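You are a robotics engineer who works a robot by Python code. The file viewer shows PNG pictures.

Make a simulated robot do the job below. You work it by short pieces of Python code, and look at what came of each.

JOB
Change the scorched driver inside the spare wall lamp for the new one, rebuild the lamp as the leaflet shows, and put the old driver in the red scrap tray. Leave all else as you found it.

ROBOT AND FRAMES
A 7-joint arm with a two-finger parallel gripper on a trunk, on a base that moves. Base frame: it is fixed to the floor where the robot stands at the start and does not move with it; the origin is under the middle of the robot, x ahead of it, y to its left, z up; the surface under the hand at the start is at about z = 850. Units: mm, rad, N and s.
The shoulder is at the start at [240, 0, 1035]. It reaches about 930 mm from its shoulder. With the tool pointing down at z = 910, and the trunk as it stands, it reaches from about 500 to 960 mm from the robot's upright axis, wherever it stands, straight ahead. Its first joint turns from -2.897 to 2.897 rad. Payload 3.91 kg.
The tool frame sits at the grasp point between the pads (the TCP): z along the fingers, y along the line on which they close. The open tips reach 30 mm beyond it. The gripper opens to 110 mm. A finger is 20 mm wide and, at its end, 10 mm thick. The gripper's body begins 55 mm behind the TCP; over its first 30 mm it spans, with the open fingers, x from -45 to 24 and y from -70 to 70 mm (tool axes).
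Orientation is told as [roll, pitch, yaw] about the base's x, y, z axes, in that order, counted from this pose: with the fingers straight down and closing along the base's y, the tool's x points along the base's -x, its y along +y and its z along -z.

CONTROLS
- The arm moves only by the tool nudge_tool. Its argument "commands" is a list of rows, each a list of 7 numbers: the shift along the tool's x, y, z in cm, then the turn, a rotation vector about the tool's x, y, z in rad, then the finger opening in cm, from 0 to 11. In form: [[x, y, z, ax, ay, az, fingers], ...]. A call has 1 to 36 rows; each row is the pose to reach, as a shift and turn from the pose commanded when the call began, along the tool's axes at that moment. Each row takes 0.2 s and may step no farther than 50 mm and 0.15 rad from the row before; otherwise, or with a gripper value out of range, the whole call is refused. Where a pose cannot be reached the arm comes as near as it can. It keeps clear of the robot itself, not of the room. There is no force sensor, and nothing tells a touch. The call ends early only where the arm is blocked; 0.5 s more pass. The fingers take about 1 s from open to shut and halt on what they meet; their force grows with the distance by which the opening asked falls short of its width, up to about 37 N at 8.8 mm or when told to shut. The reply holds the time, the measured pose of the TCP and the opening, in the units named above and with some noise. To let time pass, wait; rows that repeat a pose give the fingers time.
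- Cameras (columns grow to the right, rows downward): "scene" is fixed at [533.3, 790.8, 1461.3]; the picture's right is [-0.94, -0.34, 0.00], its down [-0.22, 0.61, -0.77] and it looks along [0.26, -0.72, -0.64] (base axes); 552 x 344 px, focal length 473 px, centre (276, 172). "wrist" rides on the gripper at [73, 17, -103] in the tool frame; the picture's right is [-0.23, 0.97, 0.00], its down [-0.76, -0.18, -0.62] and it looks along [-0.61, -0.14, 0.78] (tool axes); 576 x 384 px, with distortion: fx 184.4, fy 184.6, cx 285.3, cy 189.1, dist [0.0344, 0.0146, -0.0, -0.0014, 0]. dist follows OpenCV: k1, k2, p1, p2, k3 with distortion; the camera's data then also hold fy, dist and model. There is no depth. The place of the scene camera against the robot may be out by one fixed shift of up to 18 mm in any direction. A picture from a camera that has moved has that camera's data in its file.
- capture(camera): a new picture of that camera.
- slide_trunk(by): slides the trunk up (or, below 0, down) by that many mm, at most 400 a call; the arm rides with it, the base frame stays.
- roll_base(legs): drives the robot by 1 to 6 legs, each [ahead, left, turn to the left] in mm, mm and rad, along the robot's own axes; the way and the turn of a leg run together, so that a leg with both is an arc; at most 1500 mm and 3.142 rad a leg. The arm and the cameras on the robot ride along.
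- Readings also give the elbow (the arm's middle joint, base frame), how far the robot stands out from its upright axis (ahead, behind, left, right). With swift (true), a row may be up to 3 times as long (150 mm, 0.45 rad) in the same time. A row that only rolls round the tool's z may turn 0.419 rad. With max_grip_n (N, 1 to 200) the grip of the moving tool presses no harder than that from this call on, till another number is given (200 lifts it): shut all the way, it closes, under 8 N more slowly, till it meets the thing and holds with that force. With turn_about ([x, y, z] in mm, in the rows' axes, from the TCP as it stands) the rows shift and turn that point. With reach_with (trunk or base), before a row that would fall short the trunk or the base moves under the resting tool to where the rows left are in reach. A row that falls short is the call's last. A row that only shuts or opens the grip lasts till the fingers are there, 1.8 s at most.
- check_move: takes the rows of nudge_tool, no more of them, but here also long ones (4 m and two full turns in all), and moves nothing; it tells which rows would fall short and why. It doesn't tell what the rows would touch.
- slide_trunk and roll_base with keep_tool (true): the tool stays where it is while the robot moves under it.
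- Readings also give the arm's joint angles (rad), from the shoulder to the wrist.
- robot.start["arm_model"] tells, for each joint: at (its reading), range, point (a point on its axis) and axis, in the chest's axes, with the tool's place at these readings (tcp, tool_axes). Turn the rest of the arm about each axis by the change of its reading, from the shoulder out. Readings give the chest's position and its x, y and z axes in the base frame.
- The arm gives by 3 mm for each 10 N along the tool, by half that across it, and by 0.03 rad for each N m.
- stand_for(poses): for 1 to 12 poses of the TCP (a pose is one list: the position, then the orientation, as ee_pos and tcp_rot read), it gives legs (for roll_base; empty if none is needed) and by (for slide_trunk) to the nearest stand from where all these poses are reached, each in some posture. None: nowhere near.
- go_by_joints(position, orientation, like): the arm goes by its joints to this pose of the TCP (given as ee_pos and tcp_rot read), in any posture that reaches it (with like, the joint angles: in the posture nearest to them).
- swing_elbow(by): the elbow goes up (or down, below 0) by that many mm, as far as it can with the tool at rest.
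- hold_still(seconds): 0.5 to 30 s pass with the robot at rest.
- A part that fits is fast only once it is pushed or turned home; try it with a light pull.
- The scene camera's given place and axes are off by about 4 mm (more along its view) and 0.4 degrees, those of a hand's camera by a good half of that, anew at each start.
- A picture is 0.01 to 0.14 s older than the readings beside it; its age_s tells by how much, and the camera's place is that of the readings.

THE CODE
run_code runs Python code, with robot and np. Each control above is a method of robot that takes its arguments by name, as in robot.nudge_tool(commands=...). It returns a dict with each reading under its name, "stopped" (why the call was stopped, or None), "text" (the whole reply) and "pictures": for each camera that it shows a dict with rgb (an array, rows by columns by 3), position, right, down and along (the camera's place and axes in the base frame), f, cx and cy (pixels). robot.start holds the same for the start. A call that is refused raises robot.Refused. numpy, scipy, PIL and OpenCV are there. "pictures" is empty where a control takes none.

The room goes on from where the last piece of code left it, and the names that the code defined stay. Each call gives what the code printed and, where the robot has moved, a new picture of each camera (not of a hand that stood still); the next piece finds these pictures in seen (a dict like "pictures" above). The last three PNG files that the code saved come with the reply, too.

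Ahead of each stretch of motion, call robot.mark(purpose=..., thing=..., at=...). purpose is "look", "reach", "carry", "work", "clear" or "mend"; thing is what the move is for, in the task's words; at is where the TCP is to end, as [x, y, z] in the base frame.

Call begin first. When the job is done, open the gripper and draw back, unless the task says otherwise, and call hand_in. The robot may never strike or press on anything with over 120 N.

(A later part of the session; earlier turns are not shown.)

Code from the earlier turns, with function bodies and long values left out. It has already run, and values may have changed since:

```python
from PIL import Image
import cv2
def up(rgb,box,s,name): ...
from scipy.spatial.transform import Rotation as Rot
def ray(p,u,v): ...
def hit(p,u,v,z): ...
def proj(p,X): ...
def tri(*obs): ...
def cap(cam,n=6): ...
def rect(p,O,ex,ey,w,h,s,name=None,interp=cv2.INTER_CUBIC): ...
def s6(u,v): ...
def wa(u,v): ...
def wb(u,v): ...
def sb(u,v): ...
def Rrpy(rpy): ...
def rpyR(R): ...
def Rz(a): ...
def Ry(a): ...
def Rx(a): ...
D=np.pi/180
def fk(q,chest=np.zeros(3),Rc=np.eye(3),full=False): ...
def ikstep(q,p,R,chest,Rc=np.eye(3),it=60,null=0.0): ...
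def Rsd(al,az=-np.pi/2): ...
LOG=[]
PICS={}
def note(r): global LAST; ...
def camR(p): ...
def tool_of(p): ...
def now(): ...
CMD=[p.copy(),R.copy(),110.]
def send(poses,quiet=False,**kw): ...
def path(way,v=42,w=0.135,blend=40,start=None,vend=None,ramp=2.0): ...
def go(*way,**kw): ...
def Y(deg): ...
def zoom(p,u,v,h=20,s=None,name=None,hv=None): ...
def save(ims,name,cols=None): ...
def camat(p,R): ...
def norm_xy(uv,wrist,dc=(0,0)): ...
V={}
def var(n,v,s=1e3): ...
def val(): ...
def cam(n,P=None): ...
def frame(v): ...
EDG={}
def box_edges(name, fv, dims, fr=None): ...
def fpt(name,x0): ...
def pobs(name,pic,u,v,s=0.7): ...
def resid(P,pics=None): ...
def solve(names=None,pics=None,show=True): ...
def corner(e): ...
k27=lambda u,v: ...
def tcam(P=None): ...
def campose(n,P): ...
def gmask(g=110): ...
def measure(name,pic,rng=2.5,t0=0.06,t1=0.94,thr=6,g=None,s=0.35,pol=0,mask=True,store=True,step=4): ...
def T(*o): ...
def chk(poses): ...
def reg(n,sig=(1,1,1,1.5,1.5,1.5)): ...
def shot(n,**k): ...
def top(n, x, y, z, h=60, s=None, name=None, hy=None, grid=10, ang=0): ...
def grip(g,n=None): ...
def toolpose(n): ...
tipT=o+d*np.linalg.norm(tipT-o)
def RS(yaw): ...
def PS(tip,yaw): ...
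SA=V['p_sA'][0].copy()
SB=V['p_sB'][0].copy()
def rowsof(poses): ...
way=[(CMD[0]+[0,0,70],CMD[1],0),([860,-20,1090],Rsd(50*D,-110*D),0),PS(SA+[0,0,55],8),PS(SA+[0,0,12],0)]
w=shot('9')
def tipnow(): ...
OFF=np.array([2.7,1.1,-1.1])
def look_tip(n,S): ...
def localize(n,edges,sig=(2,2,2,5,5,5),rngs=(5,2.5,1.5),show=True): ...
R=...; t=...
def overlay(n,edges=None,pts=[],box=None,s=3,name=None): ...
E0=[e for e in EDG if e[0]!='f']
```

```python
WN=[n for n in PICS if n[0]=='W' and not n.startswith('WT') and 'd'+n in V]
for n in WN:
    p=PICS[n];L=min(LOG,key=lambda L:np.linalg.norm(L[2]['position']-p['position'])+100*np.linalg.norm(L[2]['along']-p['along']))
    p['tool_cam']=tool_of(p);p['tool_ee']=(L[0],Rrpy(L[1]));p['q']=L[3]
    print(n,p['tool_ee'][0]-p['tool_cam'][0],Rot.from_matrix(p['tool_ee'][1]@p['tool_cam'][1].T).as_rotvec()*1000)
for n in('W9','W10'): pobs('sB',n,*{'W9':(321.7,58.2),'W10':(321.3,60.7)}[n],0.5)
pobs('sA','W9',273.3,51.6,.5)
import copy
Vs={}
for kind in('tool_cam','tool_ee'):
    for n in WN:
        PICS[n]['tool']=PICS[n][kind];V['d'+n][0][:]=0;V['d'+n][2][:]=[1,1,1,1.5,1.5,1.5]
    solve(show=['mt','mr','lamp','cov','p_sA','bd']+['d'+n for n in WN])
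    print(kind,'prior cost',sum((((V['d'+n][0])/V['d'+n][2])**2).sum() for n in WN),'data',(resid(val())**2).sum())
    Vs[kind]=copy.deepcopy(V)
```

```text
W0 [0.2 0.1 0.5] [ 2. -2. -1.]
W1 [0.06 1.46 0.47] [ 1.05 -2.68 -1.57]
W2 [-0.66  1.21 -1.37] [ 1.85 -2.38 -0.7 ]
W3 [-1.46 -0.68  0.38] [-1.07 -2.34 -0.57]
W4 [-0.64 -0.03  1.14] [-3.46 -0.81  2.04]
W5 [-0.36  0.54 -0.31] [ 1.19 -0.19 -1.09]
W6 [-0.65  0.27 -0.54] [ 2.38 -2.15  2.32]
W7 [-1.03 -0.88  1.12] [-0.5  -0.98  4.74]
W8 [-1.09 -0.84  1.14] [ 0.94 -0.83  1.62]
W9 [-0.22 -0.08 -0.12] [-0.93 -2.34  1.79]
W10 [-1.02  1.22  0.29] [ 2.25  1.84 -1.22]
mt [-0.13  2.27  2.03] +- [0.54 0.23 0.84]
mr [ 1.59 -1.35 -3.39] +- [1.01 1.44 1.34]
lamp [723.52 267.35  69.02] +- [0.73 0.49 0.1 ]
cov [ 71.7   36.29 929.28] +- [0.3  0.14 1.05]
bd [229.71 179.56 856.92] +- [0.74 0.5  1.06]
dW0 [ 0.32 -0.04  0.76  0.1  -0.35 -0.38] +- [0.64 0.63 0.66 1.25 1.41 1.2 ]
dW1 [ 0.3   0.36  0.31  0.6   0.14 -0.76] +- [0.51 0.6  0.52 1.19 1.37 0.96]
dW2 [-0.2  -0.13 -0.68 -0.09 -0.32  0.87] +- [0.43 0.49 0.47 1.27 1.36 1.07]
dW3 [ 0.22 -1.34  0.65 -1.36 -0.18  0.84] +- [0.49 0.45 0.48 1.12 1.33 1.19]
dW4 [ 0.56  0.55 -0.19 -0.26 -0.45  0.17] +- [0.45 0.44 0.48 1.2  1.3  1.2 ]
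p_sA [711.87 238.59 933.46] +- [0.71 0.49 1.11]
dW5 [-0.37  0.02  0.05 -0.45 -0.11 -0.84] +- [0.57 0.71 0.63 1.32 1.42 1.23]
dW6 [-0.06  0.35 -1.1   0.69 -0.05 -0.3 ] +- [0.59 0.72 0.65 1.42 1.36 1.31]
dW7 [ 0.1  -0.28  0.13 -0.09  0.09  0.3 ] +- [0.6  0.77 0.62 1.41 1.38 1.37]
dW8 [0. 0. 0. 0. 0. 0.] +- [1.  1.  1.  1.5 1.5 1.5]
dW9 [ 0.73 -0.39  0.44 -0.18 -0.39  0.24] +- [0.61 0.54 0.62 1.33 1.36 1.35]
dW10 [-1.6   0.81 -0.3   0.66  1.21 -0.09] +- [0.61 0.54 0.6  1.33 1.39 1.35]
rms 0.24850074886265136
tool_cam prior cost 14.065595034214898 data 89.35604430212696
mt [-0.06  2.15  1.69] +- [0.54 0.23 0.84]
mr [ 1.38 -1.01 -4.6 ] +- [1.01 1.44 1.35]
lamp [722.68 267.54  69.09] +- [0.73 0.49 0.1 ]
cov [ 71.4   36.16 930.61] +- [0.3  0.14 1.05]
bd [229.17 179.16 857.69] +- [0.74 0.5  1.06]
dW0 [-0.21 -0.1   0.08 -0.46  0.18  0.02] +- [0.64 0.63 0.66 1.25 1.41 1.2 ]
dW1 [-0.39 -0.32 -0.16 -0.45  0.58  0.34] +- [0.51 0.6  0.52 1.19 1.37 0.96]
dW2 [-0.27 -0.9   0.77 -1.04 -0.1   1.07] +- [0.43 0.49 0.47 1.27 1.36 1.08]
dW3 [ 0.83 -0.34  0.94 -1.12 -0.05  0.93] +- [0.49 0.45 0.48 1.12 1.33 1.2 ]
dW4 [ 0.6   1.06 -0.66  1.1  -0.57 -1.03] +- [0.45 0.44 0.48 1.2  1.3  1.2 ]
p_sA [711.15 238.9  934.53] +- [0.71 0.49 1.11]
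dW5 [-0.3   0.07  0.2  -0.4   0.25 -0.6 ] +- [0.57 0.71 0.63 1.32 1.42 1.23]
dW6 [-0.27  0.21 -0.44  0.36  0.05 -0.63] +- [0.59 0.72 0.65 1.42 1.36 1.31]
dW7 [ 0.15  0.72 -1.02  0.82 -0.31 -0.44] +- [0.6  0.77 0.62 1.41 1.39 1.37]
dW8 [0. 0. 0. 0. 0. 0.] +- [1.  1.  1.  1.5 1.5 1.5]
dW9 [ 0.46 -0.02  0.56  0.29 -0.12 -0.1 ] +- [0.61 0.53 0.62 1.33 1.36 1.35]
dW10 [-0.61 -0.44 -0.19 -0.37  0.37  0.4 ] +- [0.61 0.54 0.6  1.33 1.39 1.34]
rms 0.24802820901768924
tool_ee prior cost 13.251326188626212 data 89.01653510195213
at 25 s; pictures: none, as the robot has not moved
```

```python
def avg(a,b): return (a[0]+b[0])/2,Rot.from_rotvec(Rot.from_matrix(b[1]@a[1].T).as_rotvec()/2).as_matrix()@a[1]
for n in WN:
    PICS[n]['tool']=avg(PICS[n]['tool_cam'],PICS[n]['tool_ee']);V['d'+n][0][:]=0;V['d'+n][2][:]=[.6,.6,.6,1.2,1.2,1.2]
solve(show=['mt','mr','lamp','cov','p_sA','p_sB','bd','pl','dW9','dW10'])
def now(): return avg(tool_of(LOG[-1][2]),(LOG[-1][0],Rrpy(LOG[-1][1])))
def reg(n,sig=(.6,.6,.6,1.2,1.2,1.2)):
    p=PICS['W'+n];p['tool']=now();p['g']=LAST['grip_width'];p['cmd']=(CMD[0].copy(),CMD[1].copy());var('dW'+n,np.zeros(6),np.array(sig))
def send(poses,**kw):
    r=None
    for i in range(0,len(poses),36):
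        part=poses[i:i+36]
        r=robot.nudge_tool(commands=rowsof(part),**kw)
        CMD[:]=[np.array(part[-1][0],float),np.array(part[-1][1]),part[-1][2]]
        if r['stopped']: print('STOPPED',r['text']);break
    note(r)
    p,R=now(); print(' tcp',p,'err',p-CMD[0],'rot err mrad',Rot.from_matrix(R@CMD[1].T).as_rotvec()*1000,'elbow',r['elbow'])
    extra=[l for l in r['text'].split('\n') if l.split(':')[0] not in('clock','ee_pos','tcp_rot','grip_width','joint angles','elbow','trunk travel left (down, up)','robot x, y, heading','stands out','chest position','chest axes',"joints allow a turn about the tool's z of")]
    if extra: print(extra)
    return r
SA=V['p_sA'][0].copy();SB=V['p_sB'][0].copy()
X,e=T(('W5',227.3,12.0),('W6',275.4,70.4),('W7',271.2,56.0),('S0',276.3,51.3));t,R=toolpose('W7');tt=R.T@(X-t)
o,d=ray(tcam(),272.5,55.9);tipN=o+d*np.linalg.norm(tt-o);print(tipT,tipN);tipT=tipN
for n in('W9','W10'):
    t,R=toolpose(n);print(n,t+R@tipT-SA)
rel=t+R@tipT-SA
tipcmd=CMD[0]+CMD[1]@tipT;print('cmd rel',tipcmd-SA)
TA=tipcmd-rel   # command that puts the tip on the centre of the head's top
go(PS(TA+[0,0,0.5],0),PS(TA+[0,0,-5],0),v=3,blend=0.5)
def look_tip(n,S,edges='cov0 cov1 cov2 cov3 pl0 pl1 pl2 pl3 bd1'):
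    w=shot(n);t,R=now();print('tip (readings) rel',t+R@tipT-S,' cmd rel',CMD[0]+CMD[1]@tipT-S)
    if edges:
        t,R=localize('W'+n,edges.split(),sig=(1,1,1,2,2,2),rngs=(3,1.5),show=False);print('tip (picture) rel',t+R@tipT-S,V['dW'+n][0])
    uv=proj(cam('S'+n),S)[0]
    save([zoom(PICS['W'+n],272,56,15,24),zoom(PICS['S'+n],uv[0],uv[1]-3,15,24)],'a.png')
look_tip('11',SA,'cov0 cov1 pl0 pl3 bd1')
```

```text
mt [0.   2.24 1.54] +- [0.5  0.2  0.72]
mr [ 1.62 -1.14 -4.26] +- [0.89 1.26 1.15]
lamp [722.87 267.47  69.07] +- [0.6  0.33 0.09]
cov [ 71.52  36.22 930.24] +- [0.26 0.13 0.86]
pl [119.54  79.3  868.05] +- [0.37 0.26 0.99]
bd [229.66 179.42 857.61] +- [0.63 0.41 0.87]
p_sA [711.3  238.78 934.27] +- [0.59 0.36 0.95]
p_sB [733.65 297.14 933.67] +- [0.65 0.47 0.99]
dW9 [ 0.58 -0.13  0.4   0.01 -0.5   0.03] +- [0.43 0.37 0.44 1.05 1.09 1.12]
dW10 [-0.92  0.2  -0.35  0.2   1.    0.11] +- [0.43 0.37 0.43 1.05 1.1  1.11]
rms 0.24962493565432428
[ 60.22   0.56 174.32] [ 60.38   0.94 173.47]
W9 [-1.86 -1.1  12.77]
W10 [2.   1.31 0.68]
cmd rel [ 2.72  1.42 -0.33]
t 26.4 ee [699.6, 239.4, 1116.7] rot [-0.005, -0.405, 0.004] grip 32.9 q [-1.885, 1.597, 1.121, 2.26, 1.415, 1.525, 2.73] stopped None
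 tcp [ 700.06  239.51 1116.97] err [-0.87  1.01  5.36] rot err mrad [-1.55 -9.93  2.55] elbow [297.9, 350.8, 1178.8]
tip (readings) rel [ 1.67  0.87 -0.53]  cmd rel [ 0.72  0.11 -6.  ]
tip (picture) rel [ 0.83  1.26 -0.46] [-0.61  0.24  0.08  0.8   1.27 -0.17]
at 26 s; pictures: scene, wrist, a.png
```

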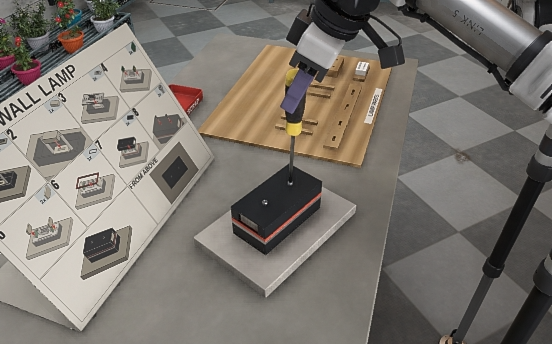

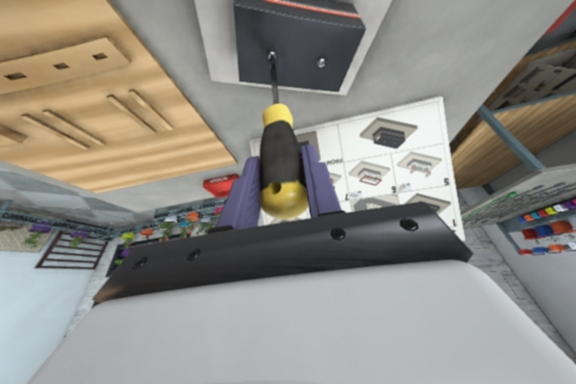

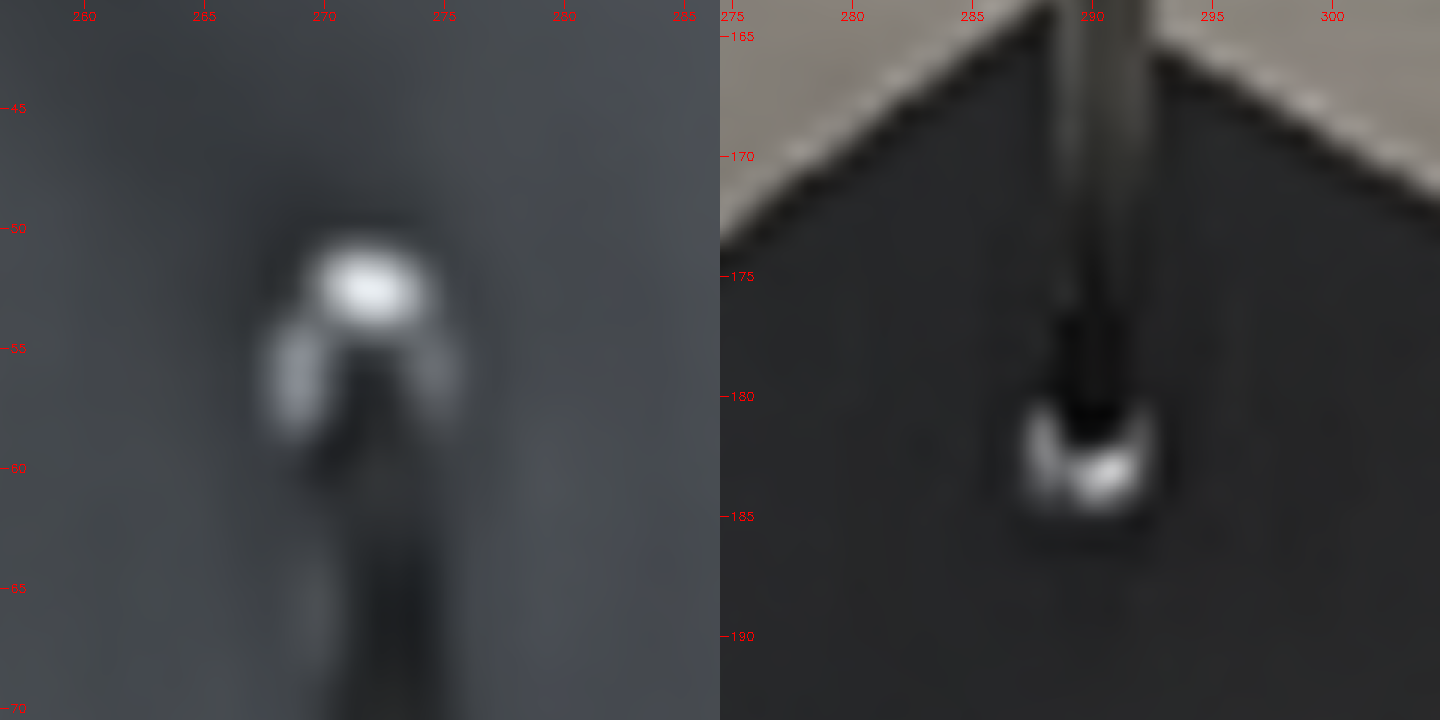

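```python
def turn(tip0,y0,y1,dz=0,w=0.135,ramp=1.5):
    T_=abs(y1-y0)*D/w;n=1
    while True:
        k=np.arange(n)+0.5;sp=np.minimum(1,np.minimum(k+0.3,n-k+0.2)/ramp)
        if sp.sum()>=T_: break
        n+=1
    s=np.cumsum(sp)/sp.sum()
    return [PS(np.array(tip0)+[0,0,dz*x],y0+(y1-y0)*x) for x in s]
send(turn(TA+[-0.3,-0.3,-5],0,90,w=0.12))
look_tip('12',SA,None)
overlay('W12',E0,[SA,SB],(100,0,460,200),4,'b.png')
```

```text
t 29.8 ee [710.9, 227.6, 1115.5] rot [0.0, -0.406, 1.567] grip 32.9 q [-1.613, 1.958, 1.314, 2.189, 1.445, 1.775, 0.984] stopped None
 tcp [ 712.01  228.21 1115.48] err [-0.11  0.72  3.87] rot err mrad [ 9.4   2.43 -2.05] elbow [401.2, 330.6, 1298.4]
tip (readings) rel [-0.11  2.25 -2.02]  cmd rel [ 0.42 -0.19 -6.  ]
at 30 s; pictures: scene, wrist, a.png, b.png
```

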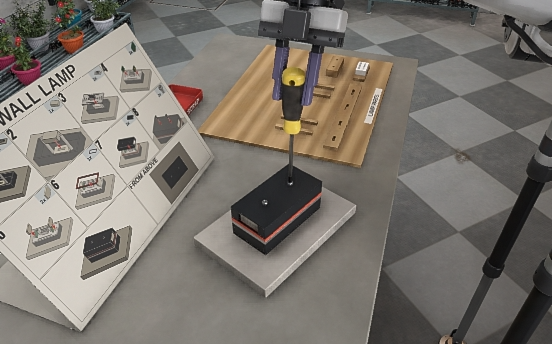

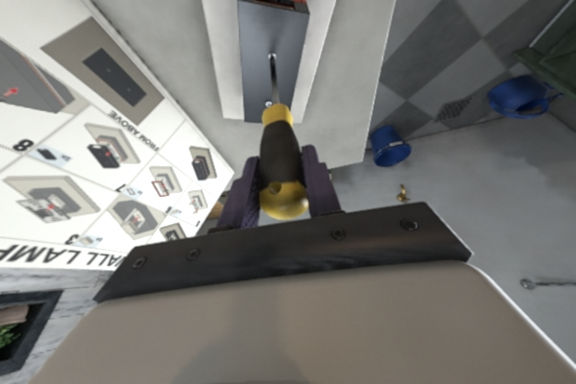

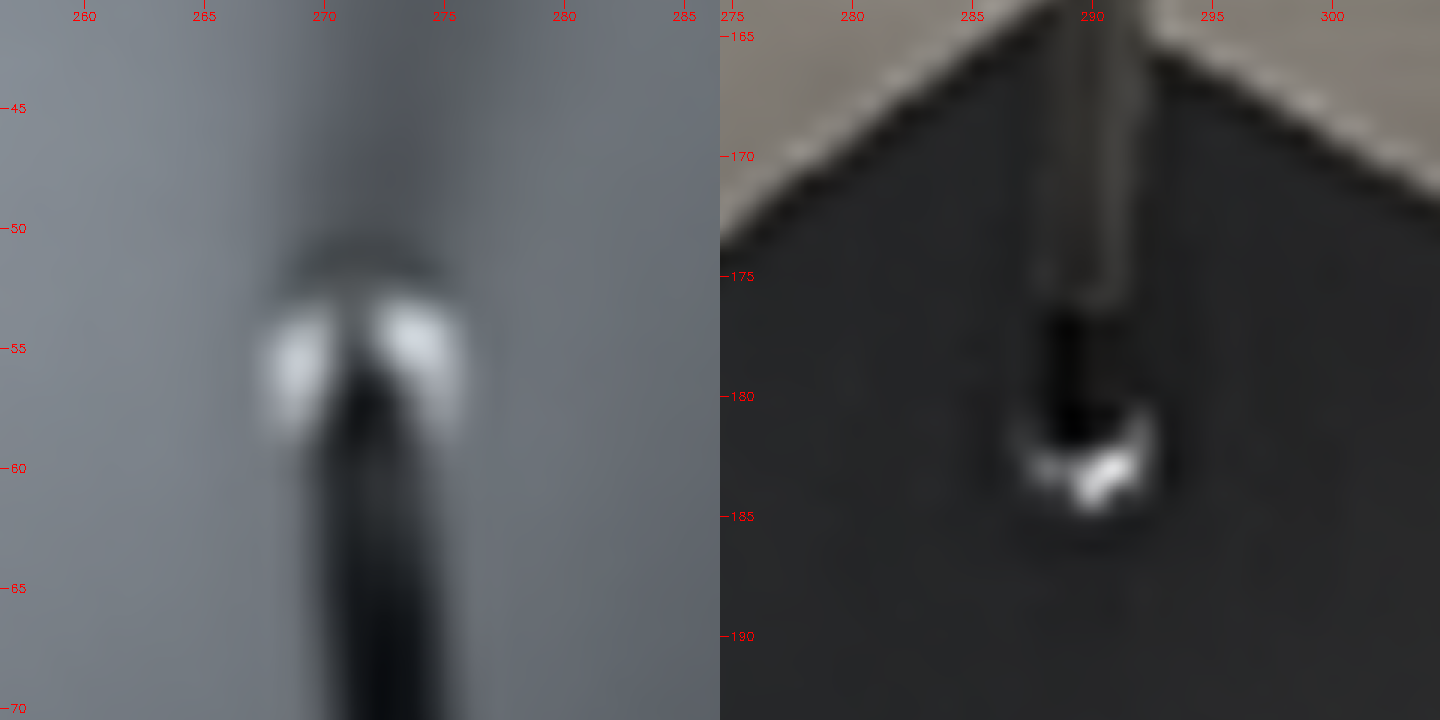

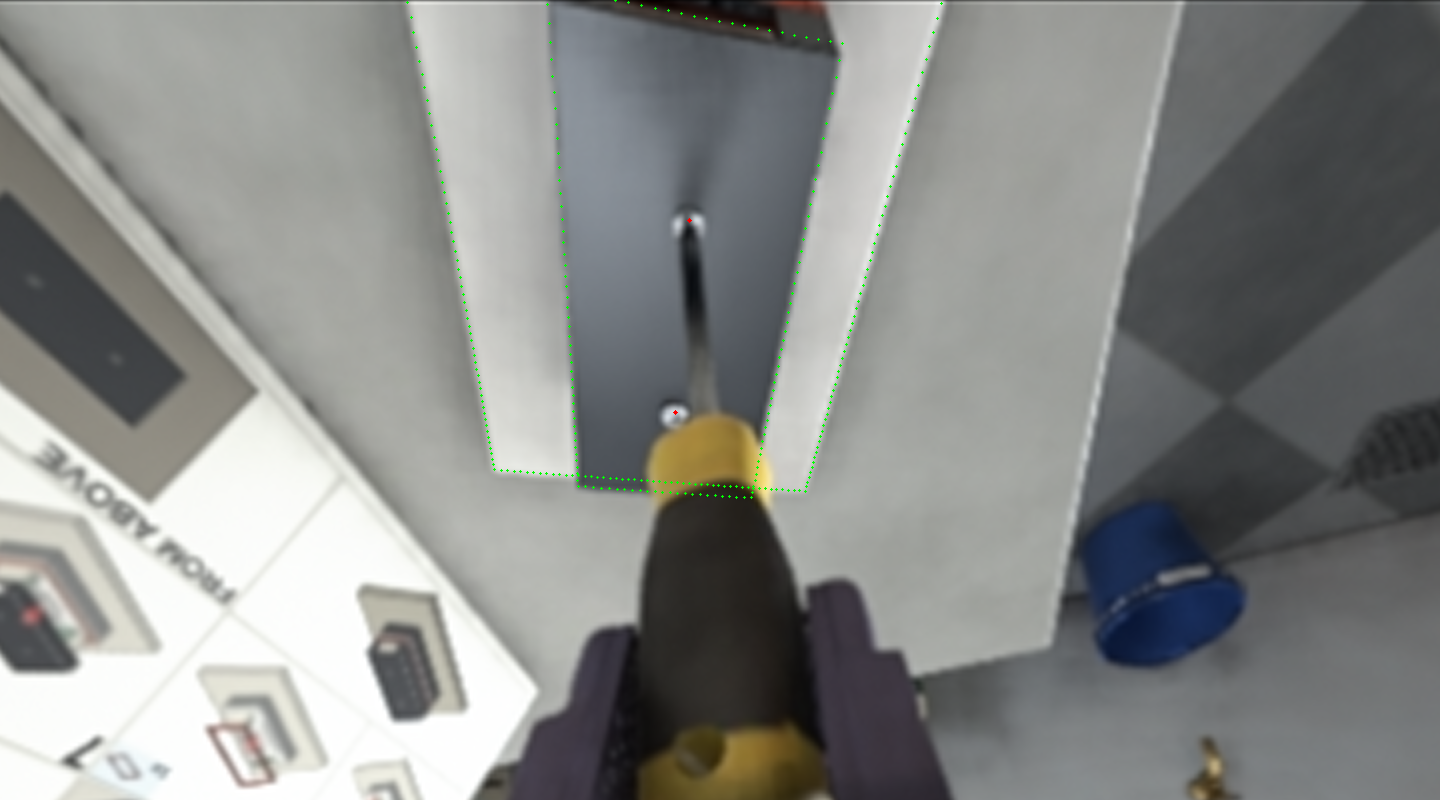

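```python
send(turn(TA+[-0.3,-0.3,-5],90,320,dz=0.7))
look_tip('13',SA,None)
overlay('W13',E0,[SA,SB],(100,0,460,230),4,'b.png')
save([zoom(PICS[n],290,178,12,24) for n in('S11','S12','S13')],'c.png')
```

```text
t 36.4 ee [703.0, 246.0, 1117.1] rot [0.002, -0.405, -0.702] grip 32.9 q [-1.972, 1.923, 1.346, 2.084, 0.937, 1.241, -2.559] stopped None
 tcp [ 702.2   246.16 1116.8 ] err [-0.77  0.74  4.48] rot err mrad [ -2.56 -10.56  -2.24] elbow [281.2, 323.0, 1286.4]
tip (readings) rel [ 1.57  0.06 -0.7 ]  cmd rel [ 0.42 -0.19 -5.3 ]
at 36 s; pictures: scene, wrist, a.png, b.png, c.png
```

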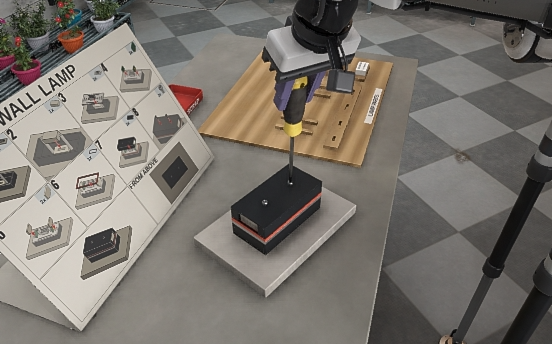

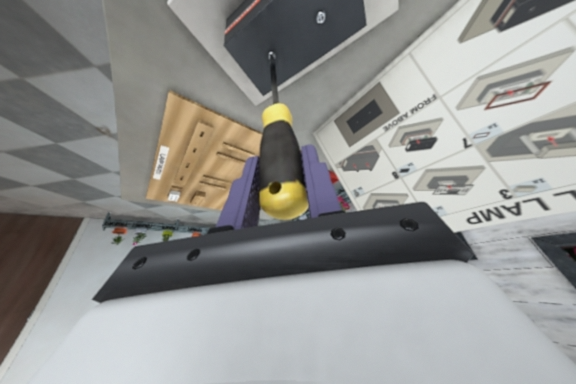

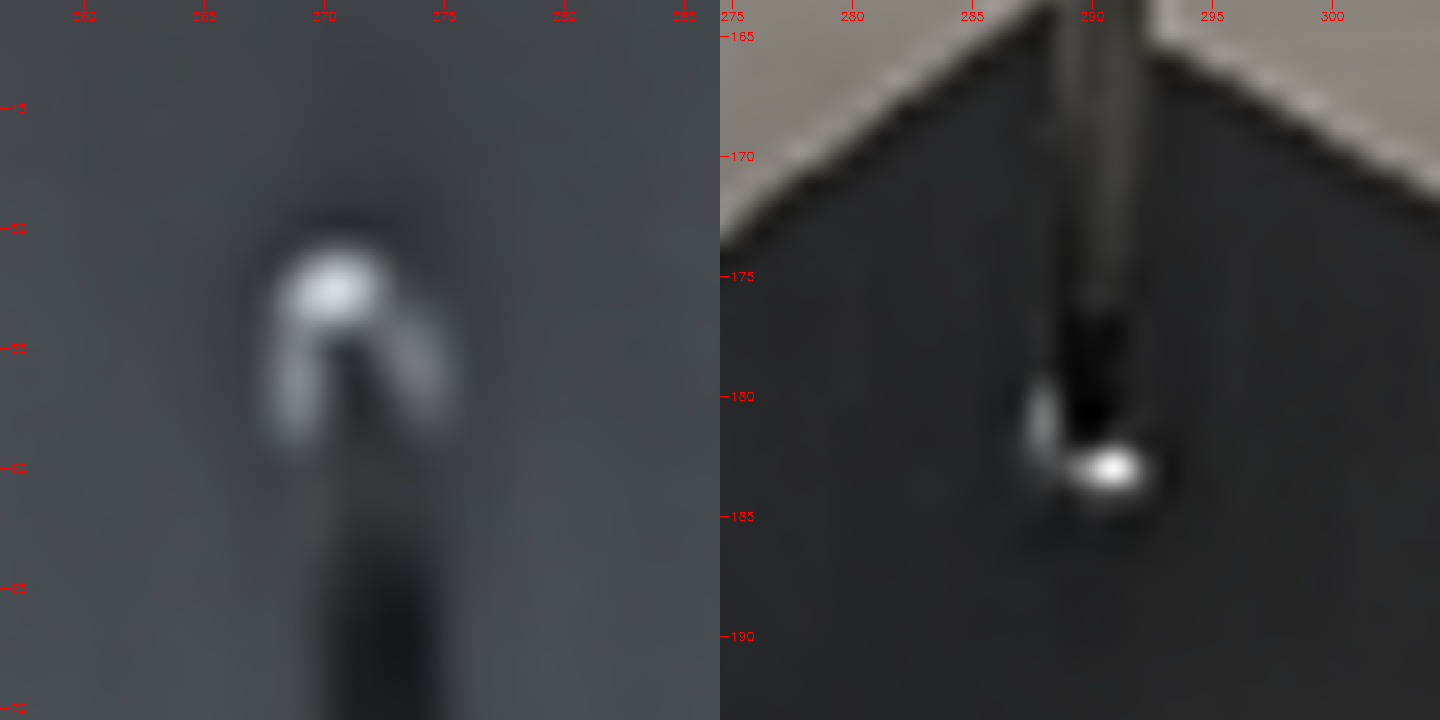

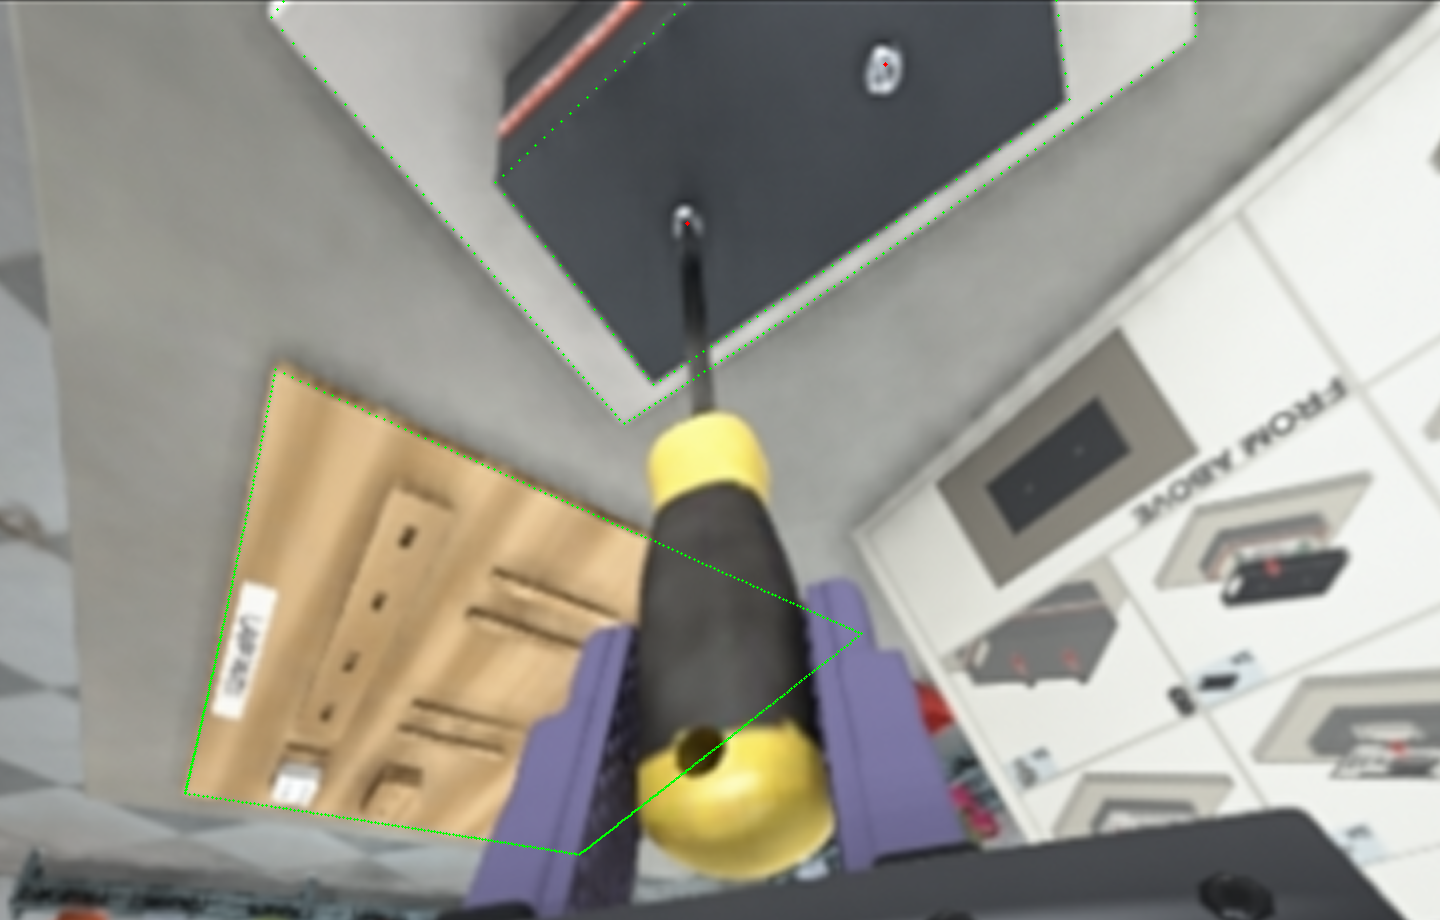

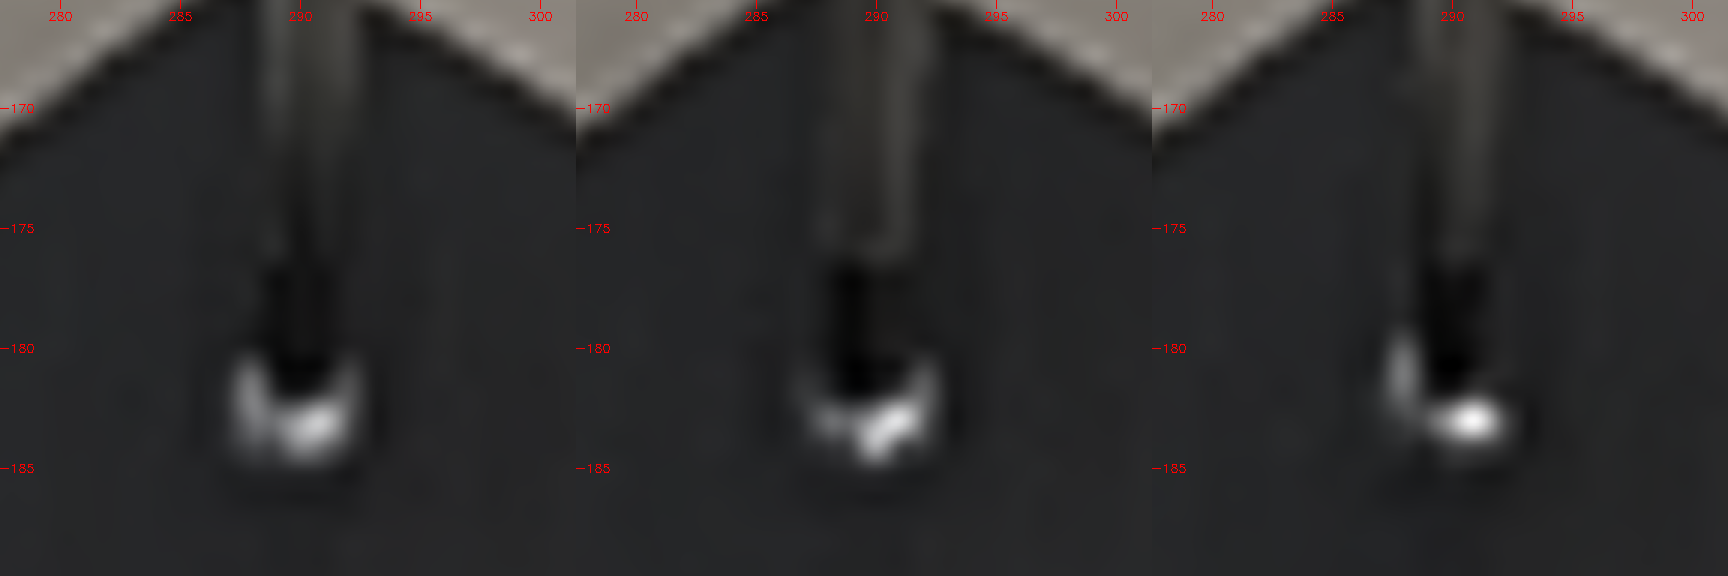

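```python
def windback(tip0,y0,y1,tip1,lift=7,w=0.145):
    # tip0: present commanded tip; tip1: commanded tip at the end
    top_=np.array(tip1,float).copy();top_[2]=max(tip1[2],tip0[2]+lift+4)
    a=[PS(np.r_[tip0[:2],tip0[2]+(top_[2]-tip0[2])*0.5],y0),PS(np.r_[tip0[:2],top_[2]],y0)]
    b=turn(top_,y0,y1,w=w,ramp=1.2)
    return a+b+[PS((top_+tip1)/2,y1),PS(tip1,y1)]
def tipcmd(): return CMD[0]+CMD[1]@tipT
send(windback(tipcmd(),320,44,TA+[-0.3,-0.3,3.5]))
look_tip('14',SA,'cov0 cov1 pl0 pl1 pl2')
save([zoom(PICS[n],290,178,12,24) for n in('S9','S14')],'c.png')
```

```text
t 44.7 ee [703.8, 231.5, 1121.1] rot [-0.001, -0.398, 0.769] grip 32.9 q [-1.773, 1.735, 1.147, 2.309, 1.548, 1.672, 1.82] stopped None
 tcp [ 704.04  231.54 1120.41] err [0.02 0.94 0.3 ] rot err mrad [ 2.63 -0.69  0.96] elbow [339.6, 352.1, 1228.4]
tip (readings) rel [0.56 1.23 2.82]  cmd rel [ 0.42 -0.19  2.5 ]
tip (picture) rel [0.42 1.43 1.36] [-0.    0.23 -1.45 -0.12  0.83 -1.37]
at 45 s; pictures: scene, wrist, a.png, c.png
```

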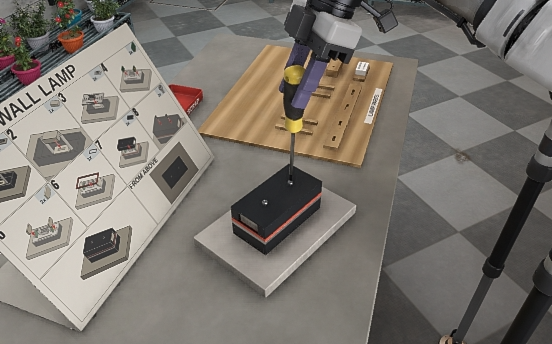

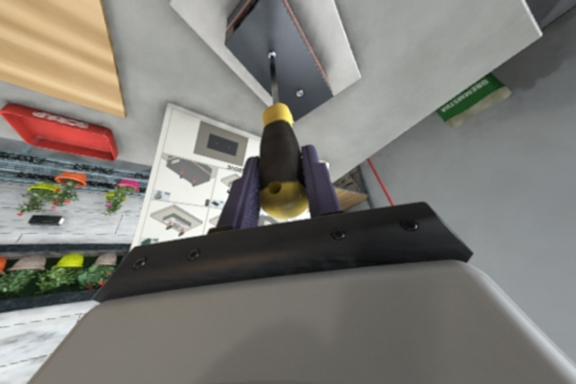

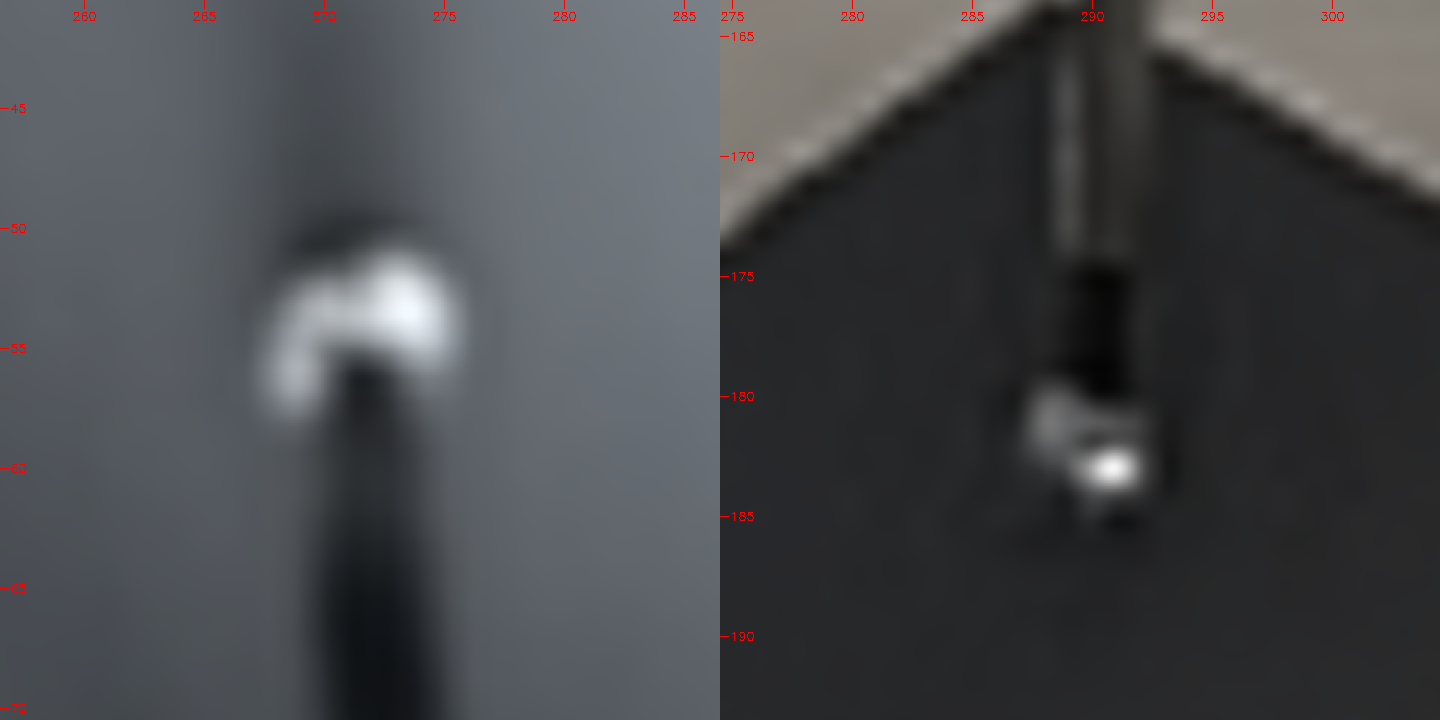

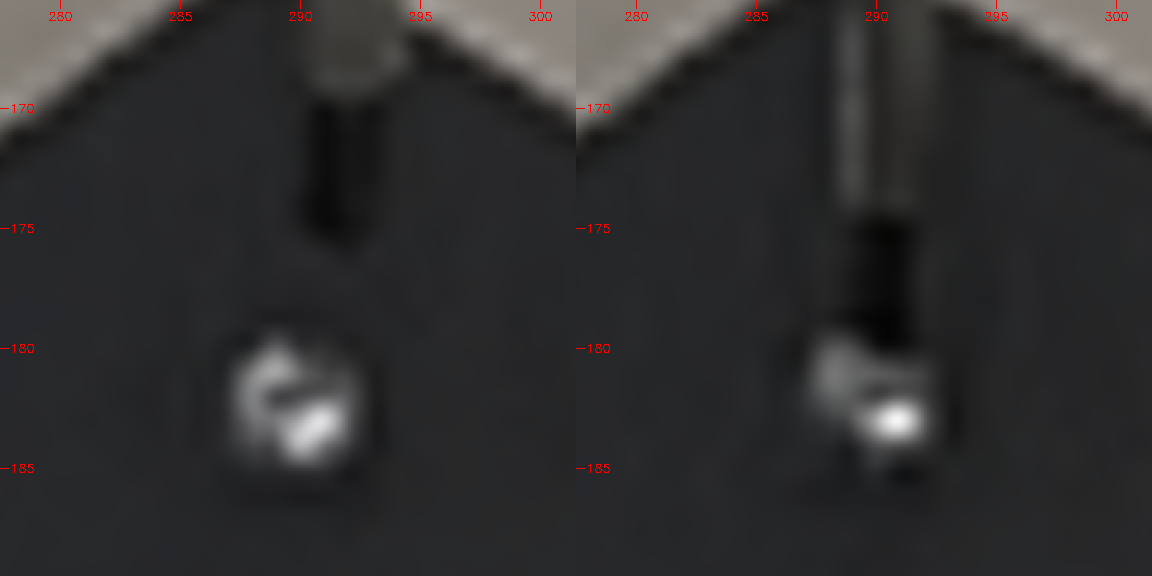

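```python
TA2=TA+[-0.3,-0.3,0]
def stroke(base,z0,dz,y0=44,y1=320):
    return [PS(base+[0,0,z0+3],y0),PS(base+[0,0,z0],y0)]+turn(base+[0,0,z0],y0,y1,dz=dz,w=0.145,ramp=1.3)
pp=stroke(TA2,-4.0,0.7);print(len(pp))
send(pp)
look_tip('15',SA,'cov0 cov1 cov3 pl0 pl3 bd2')
t,R=localize('W13','cov0 cov1 cov3 pl0 pl3 bd2'.split(),sig=(1,1,1,2,2,2),rngs=(3,1.5),show=False);print(t+R@tipT-SA)
save([zoom(PICS[n],290,178,12,24) for n in('S11','S13','S15')],'c.png')
```

```text
37
t 53.1 ee [702.7, 246.2, 1117.0] rot [-0.003, -0.407, -0.698] grip 32.9 q [-1.972, 1.927, 1.351, 2.082, 0.934, 1.236, -2.559] stopped None
 tcp [ 703.24  246.93 1117.32] err [0.27 1.51 4.  ] rot err mrad [-6.54 -8.99  0.55] elbow [284.3, 322.7, 1286.9]
tip (readings) rel [ 2.34  0.13 -0.17]  cmd rel [ 0.42 -0.19 -4.3 ]
tip (picture) rel [ 2.38  0.49 -0.02] [-0.03  0.2   0.15  0.86 -0.39 -0.24]
[ 1.76  0.5  -0.72]
at 53 s; pictures: scene, wrist, a.png, c.png
```

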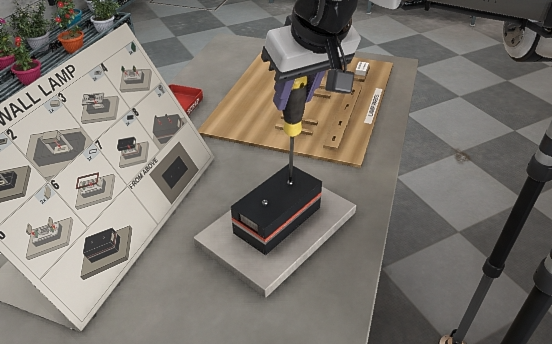

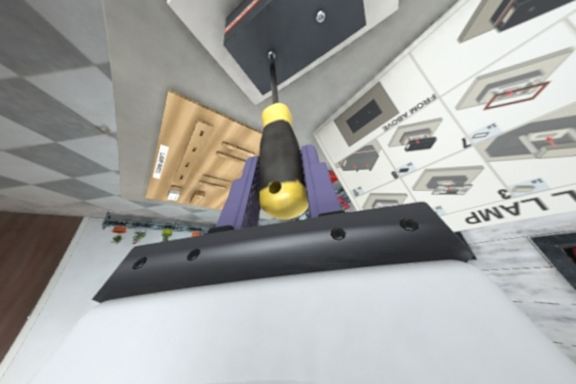

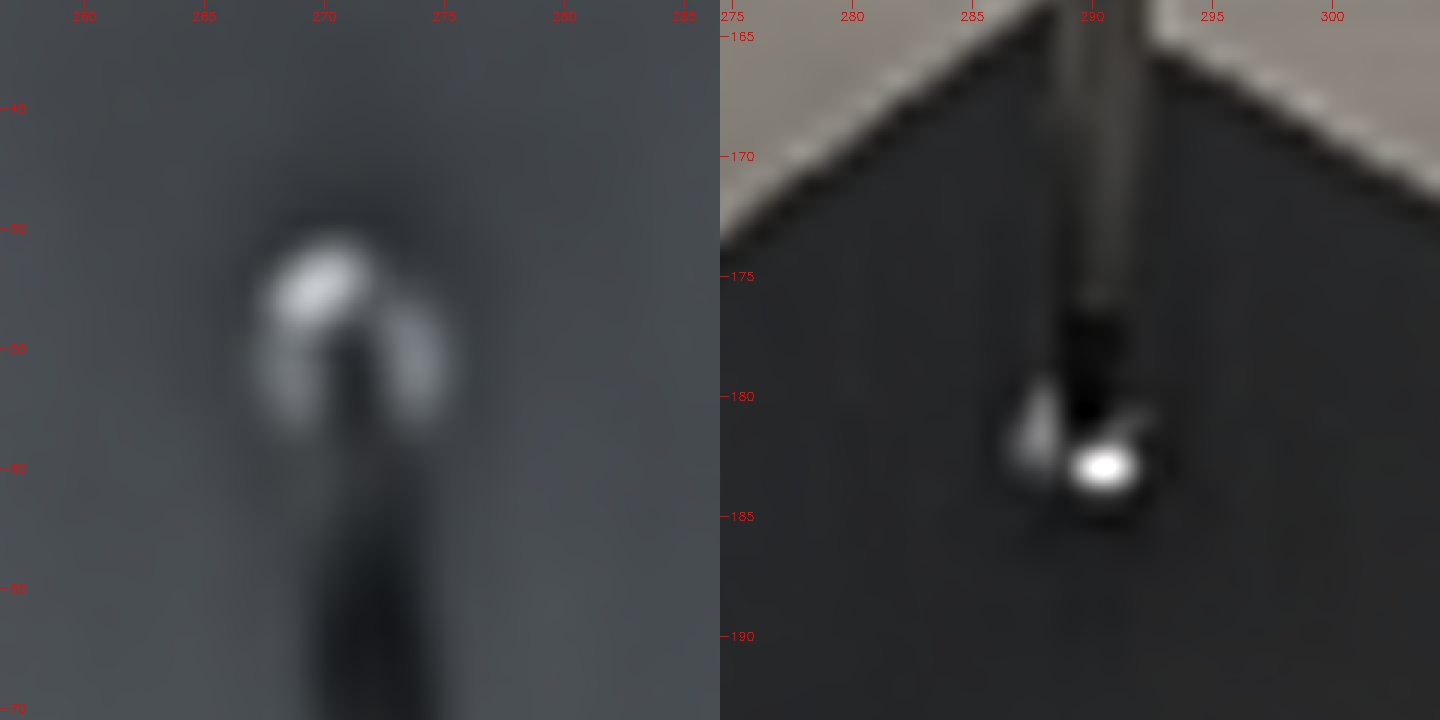

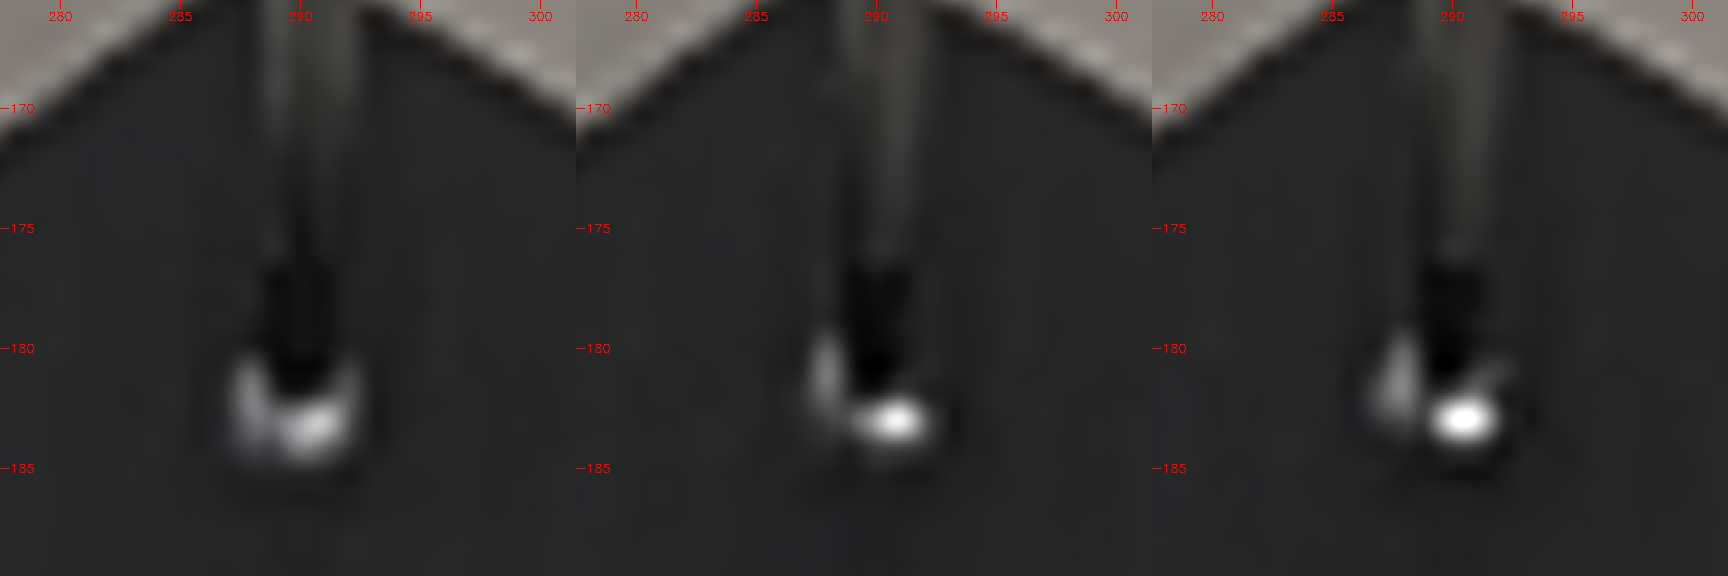

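```python
import time
def cycle(base,z0,dz,n,S,y0=44,y1=320,edges='cov0 cov1 cov3 pl0 pl3 bd2',hover=True):
    cur=tipcmd();top_=base+[0,0,z0+10.5]
    pp=[PS((cur+top_)/2,y1),PS(top_,y1)]+turn(top_,y1,y0,w=0.148,ramp=1.1)
    send(pp)
    PICS['S'+n+'h']=cap('scene',4)
    send([PS(base+[0,0,z0+6],y0),PS(base+[0,0,z0+2],y0),PS(base+[0,0,z0],y0)]+turn(base+[0,0,z0],y0,y1,dz=dz,w=0.149,ramp=1.0))
    look_tip(n,S,edges)
t0=time.time()
cycle(TA2,-3.4,0.55,'16',SA)
cycle(TA2,-2.85,0.55,'17',SA)
print(time.time()-t0)
save([zoom(PICS[n],290,178,12,16) for n in('S9','S14','S16h','S17h','S13','S15','S16','S17')],'c.png',4)
```

```text
t 60.6 ee [704.0, 232.6, 1125.8] rot [-0.002, -0.397, 0.767] grip 32.8 q [-1.768, 1.737, 1.138, 2.302, 1.543, 1.681, 1.822] stopped None
 tcp [ 704.65  232.3  1125.66] err [0.63 1.7  1.94] rot err mrad [1.67 0.33 0.18] elbow [340.7, 353.3, 1228.9]
t 68.2 ee [702.7, 245.9, 1119.2] rot [0.002, -0.408, -0.701] grip 32.8 q [-1.976, 1.923, 1.349, 2.086, 0.935, 1.234, -2.559] stopped None
 tcp [ 703.1   245.8  1118.87] err [0.13 0.38 5.1 ] rot err mrad [ -5.3  -12.06  -0.26] elbow [281.5, 324.5, 1287.8]
tip (readings) rel [ 2.75 -0.78  1.41]  cmd rel [ 0.42 -0.19 -3.85]
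tip (picture) rel [2.78 0.42 0.82] [-0.05  0.98 -0.58  1.16 -0.39  0.82]
t 75.7 ee [704.7, 231.6, 1125.2] rot [-0.004, -0.398, 0.768] grip 32.8 q [-1.768, 1.738, 1.134, 2.3, 1.539, 1.679, 1.822] stopped None
 tcp [ 705.16  231.53 1124.95] err [1.14 0.93 0.69] rot err mrad [ 1.52 -2.18 -0.71] elbow [339.9, 352.2, 1226.8]
t 83.4 ee [703.1, 246.1, 1121.6] rot [-0.011, -0.401, -0.692] grip 32.8 q [-1.967, 1.934, 1.346, 2.072, 0.922, 1.25, -2.56] stopped None
 tcp [ 702.9   246.63 1121.73] err [-0.07  1.21  7.41] rot err mrad [-8.73 -0.14  2.42] elbow [284.4, 323.1, 1289.9]
tip (readings) rel [ 0.39 -0.56  4.18]  cmd rel [ 0.42 -0.19 -3.3 ]
tip (picture) rel [ 0.91 -0.11  4.43] [ 0.4   0.33  0.26  0.7  -0.68  0.02]
49.75295305252075
at 83 s; pictures: scene, wrist, a.png, c.png
```

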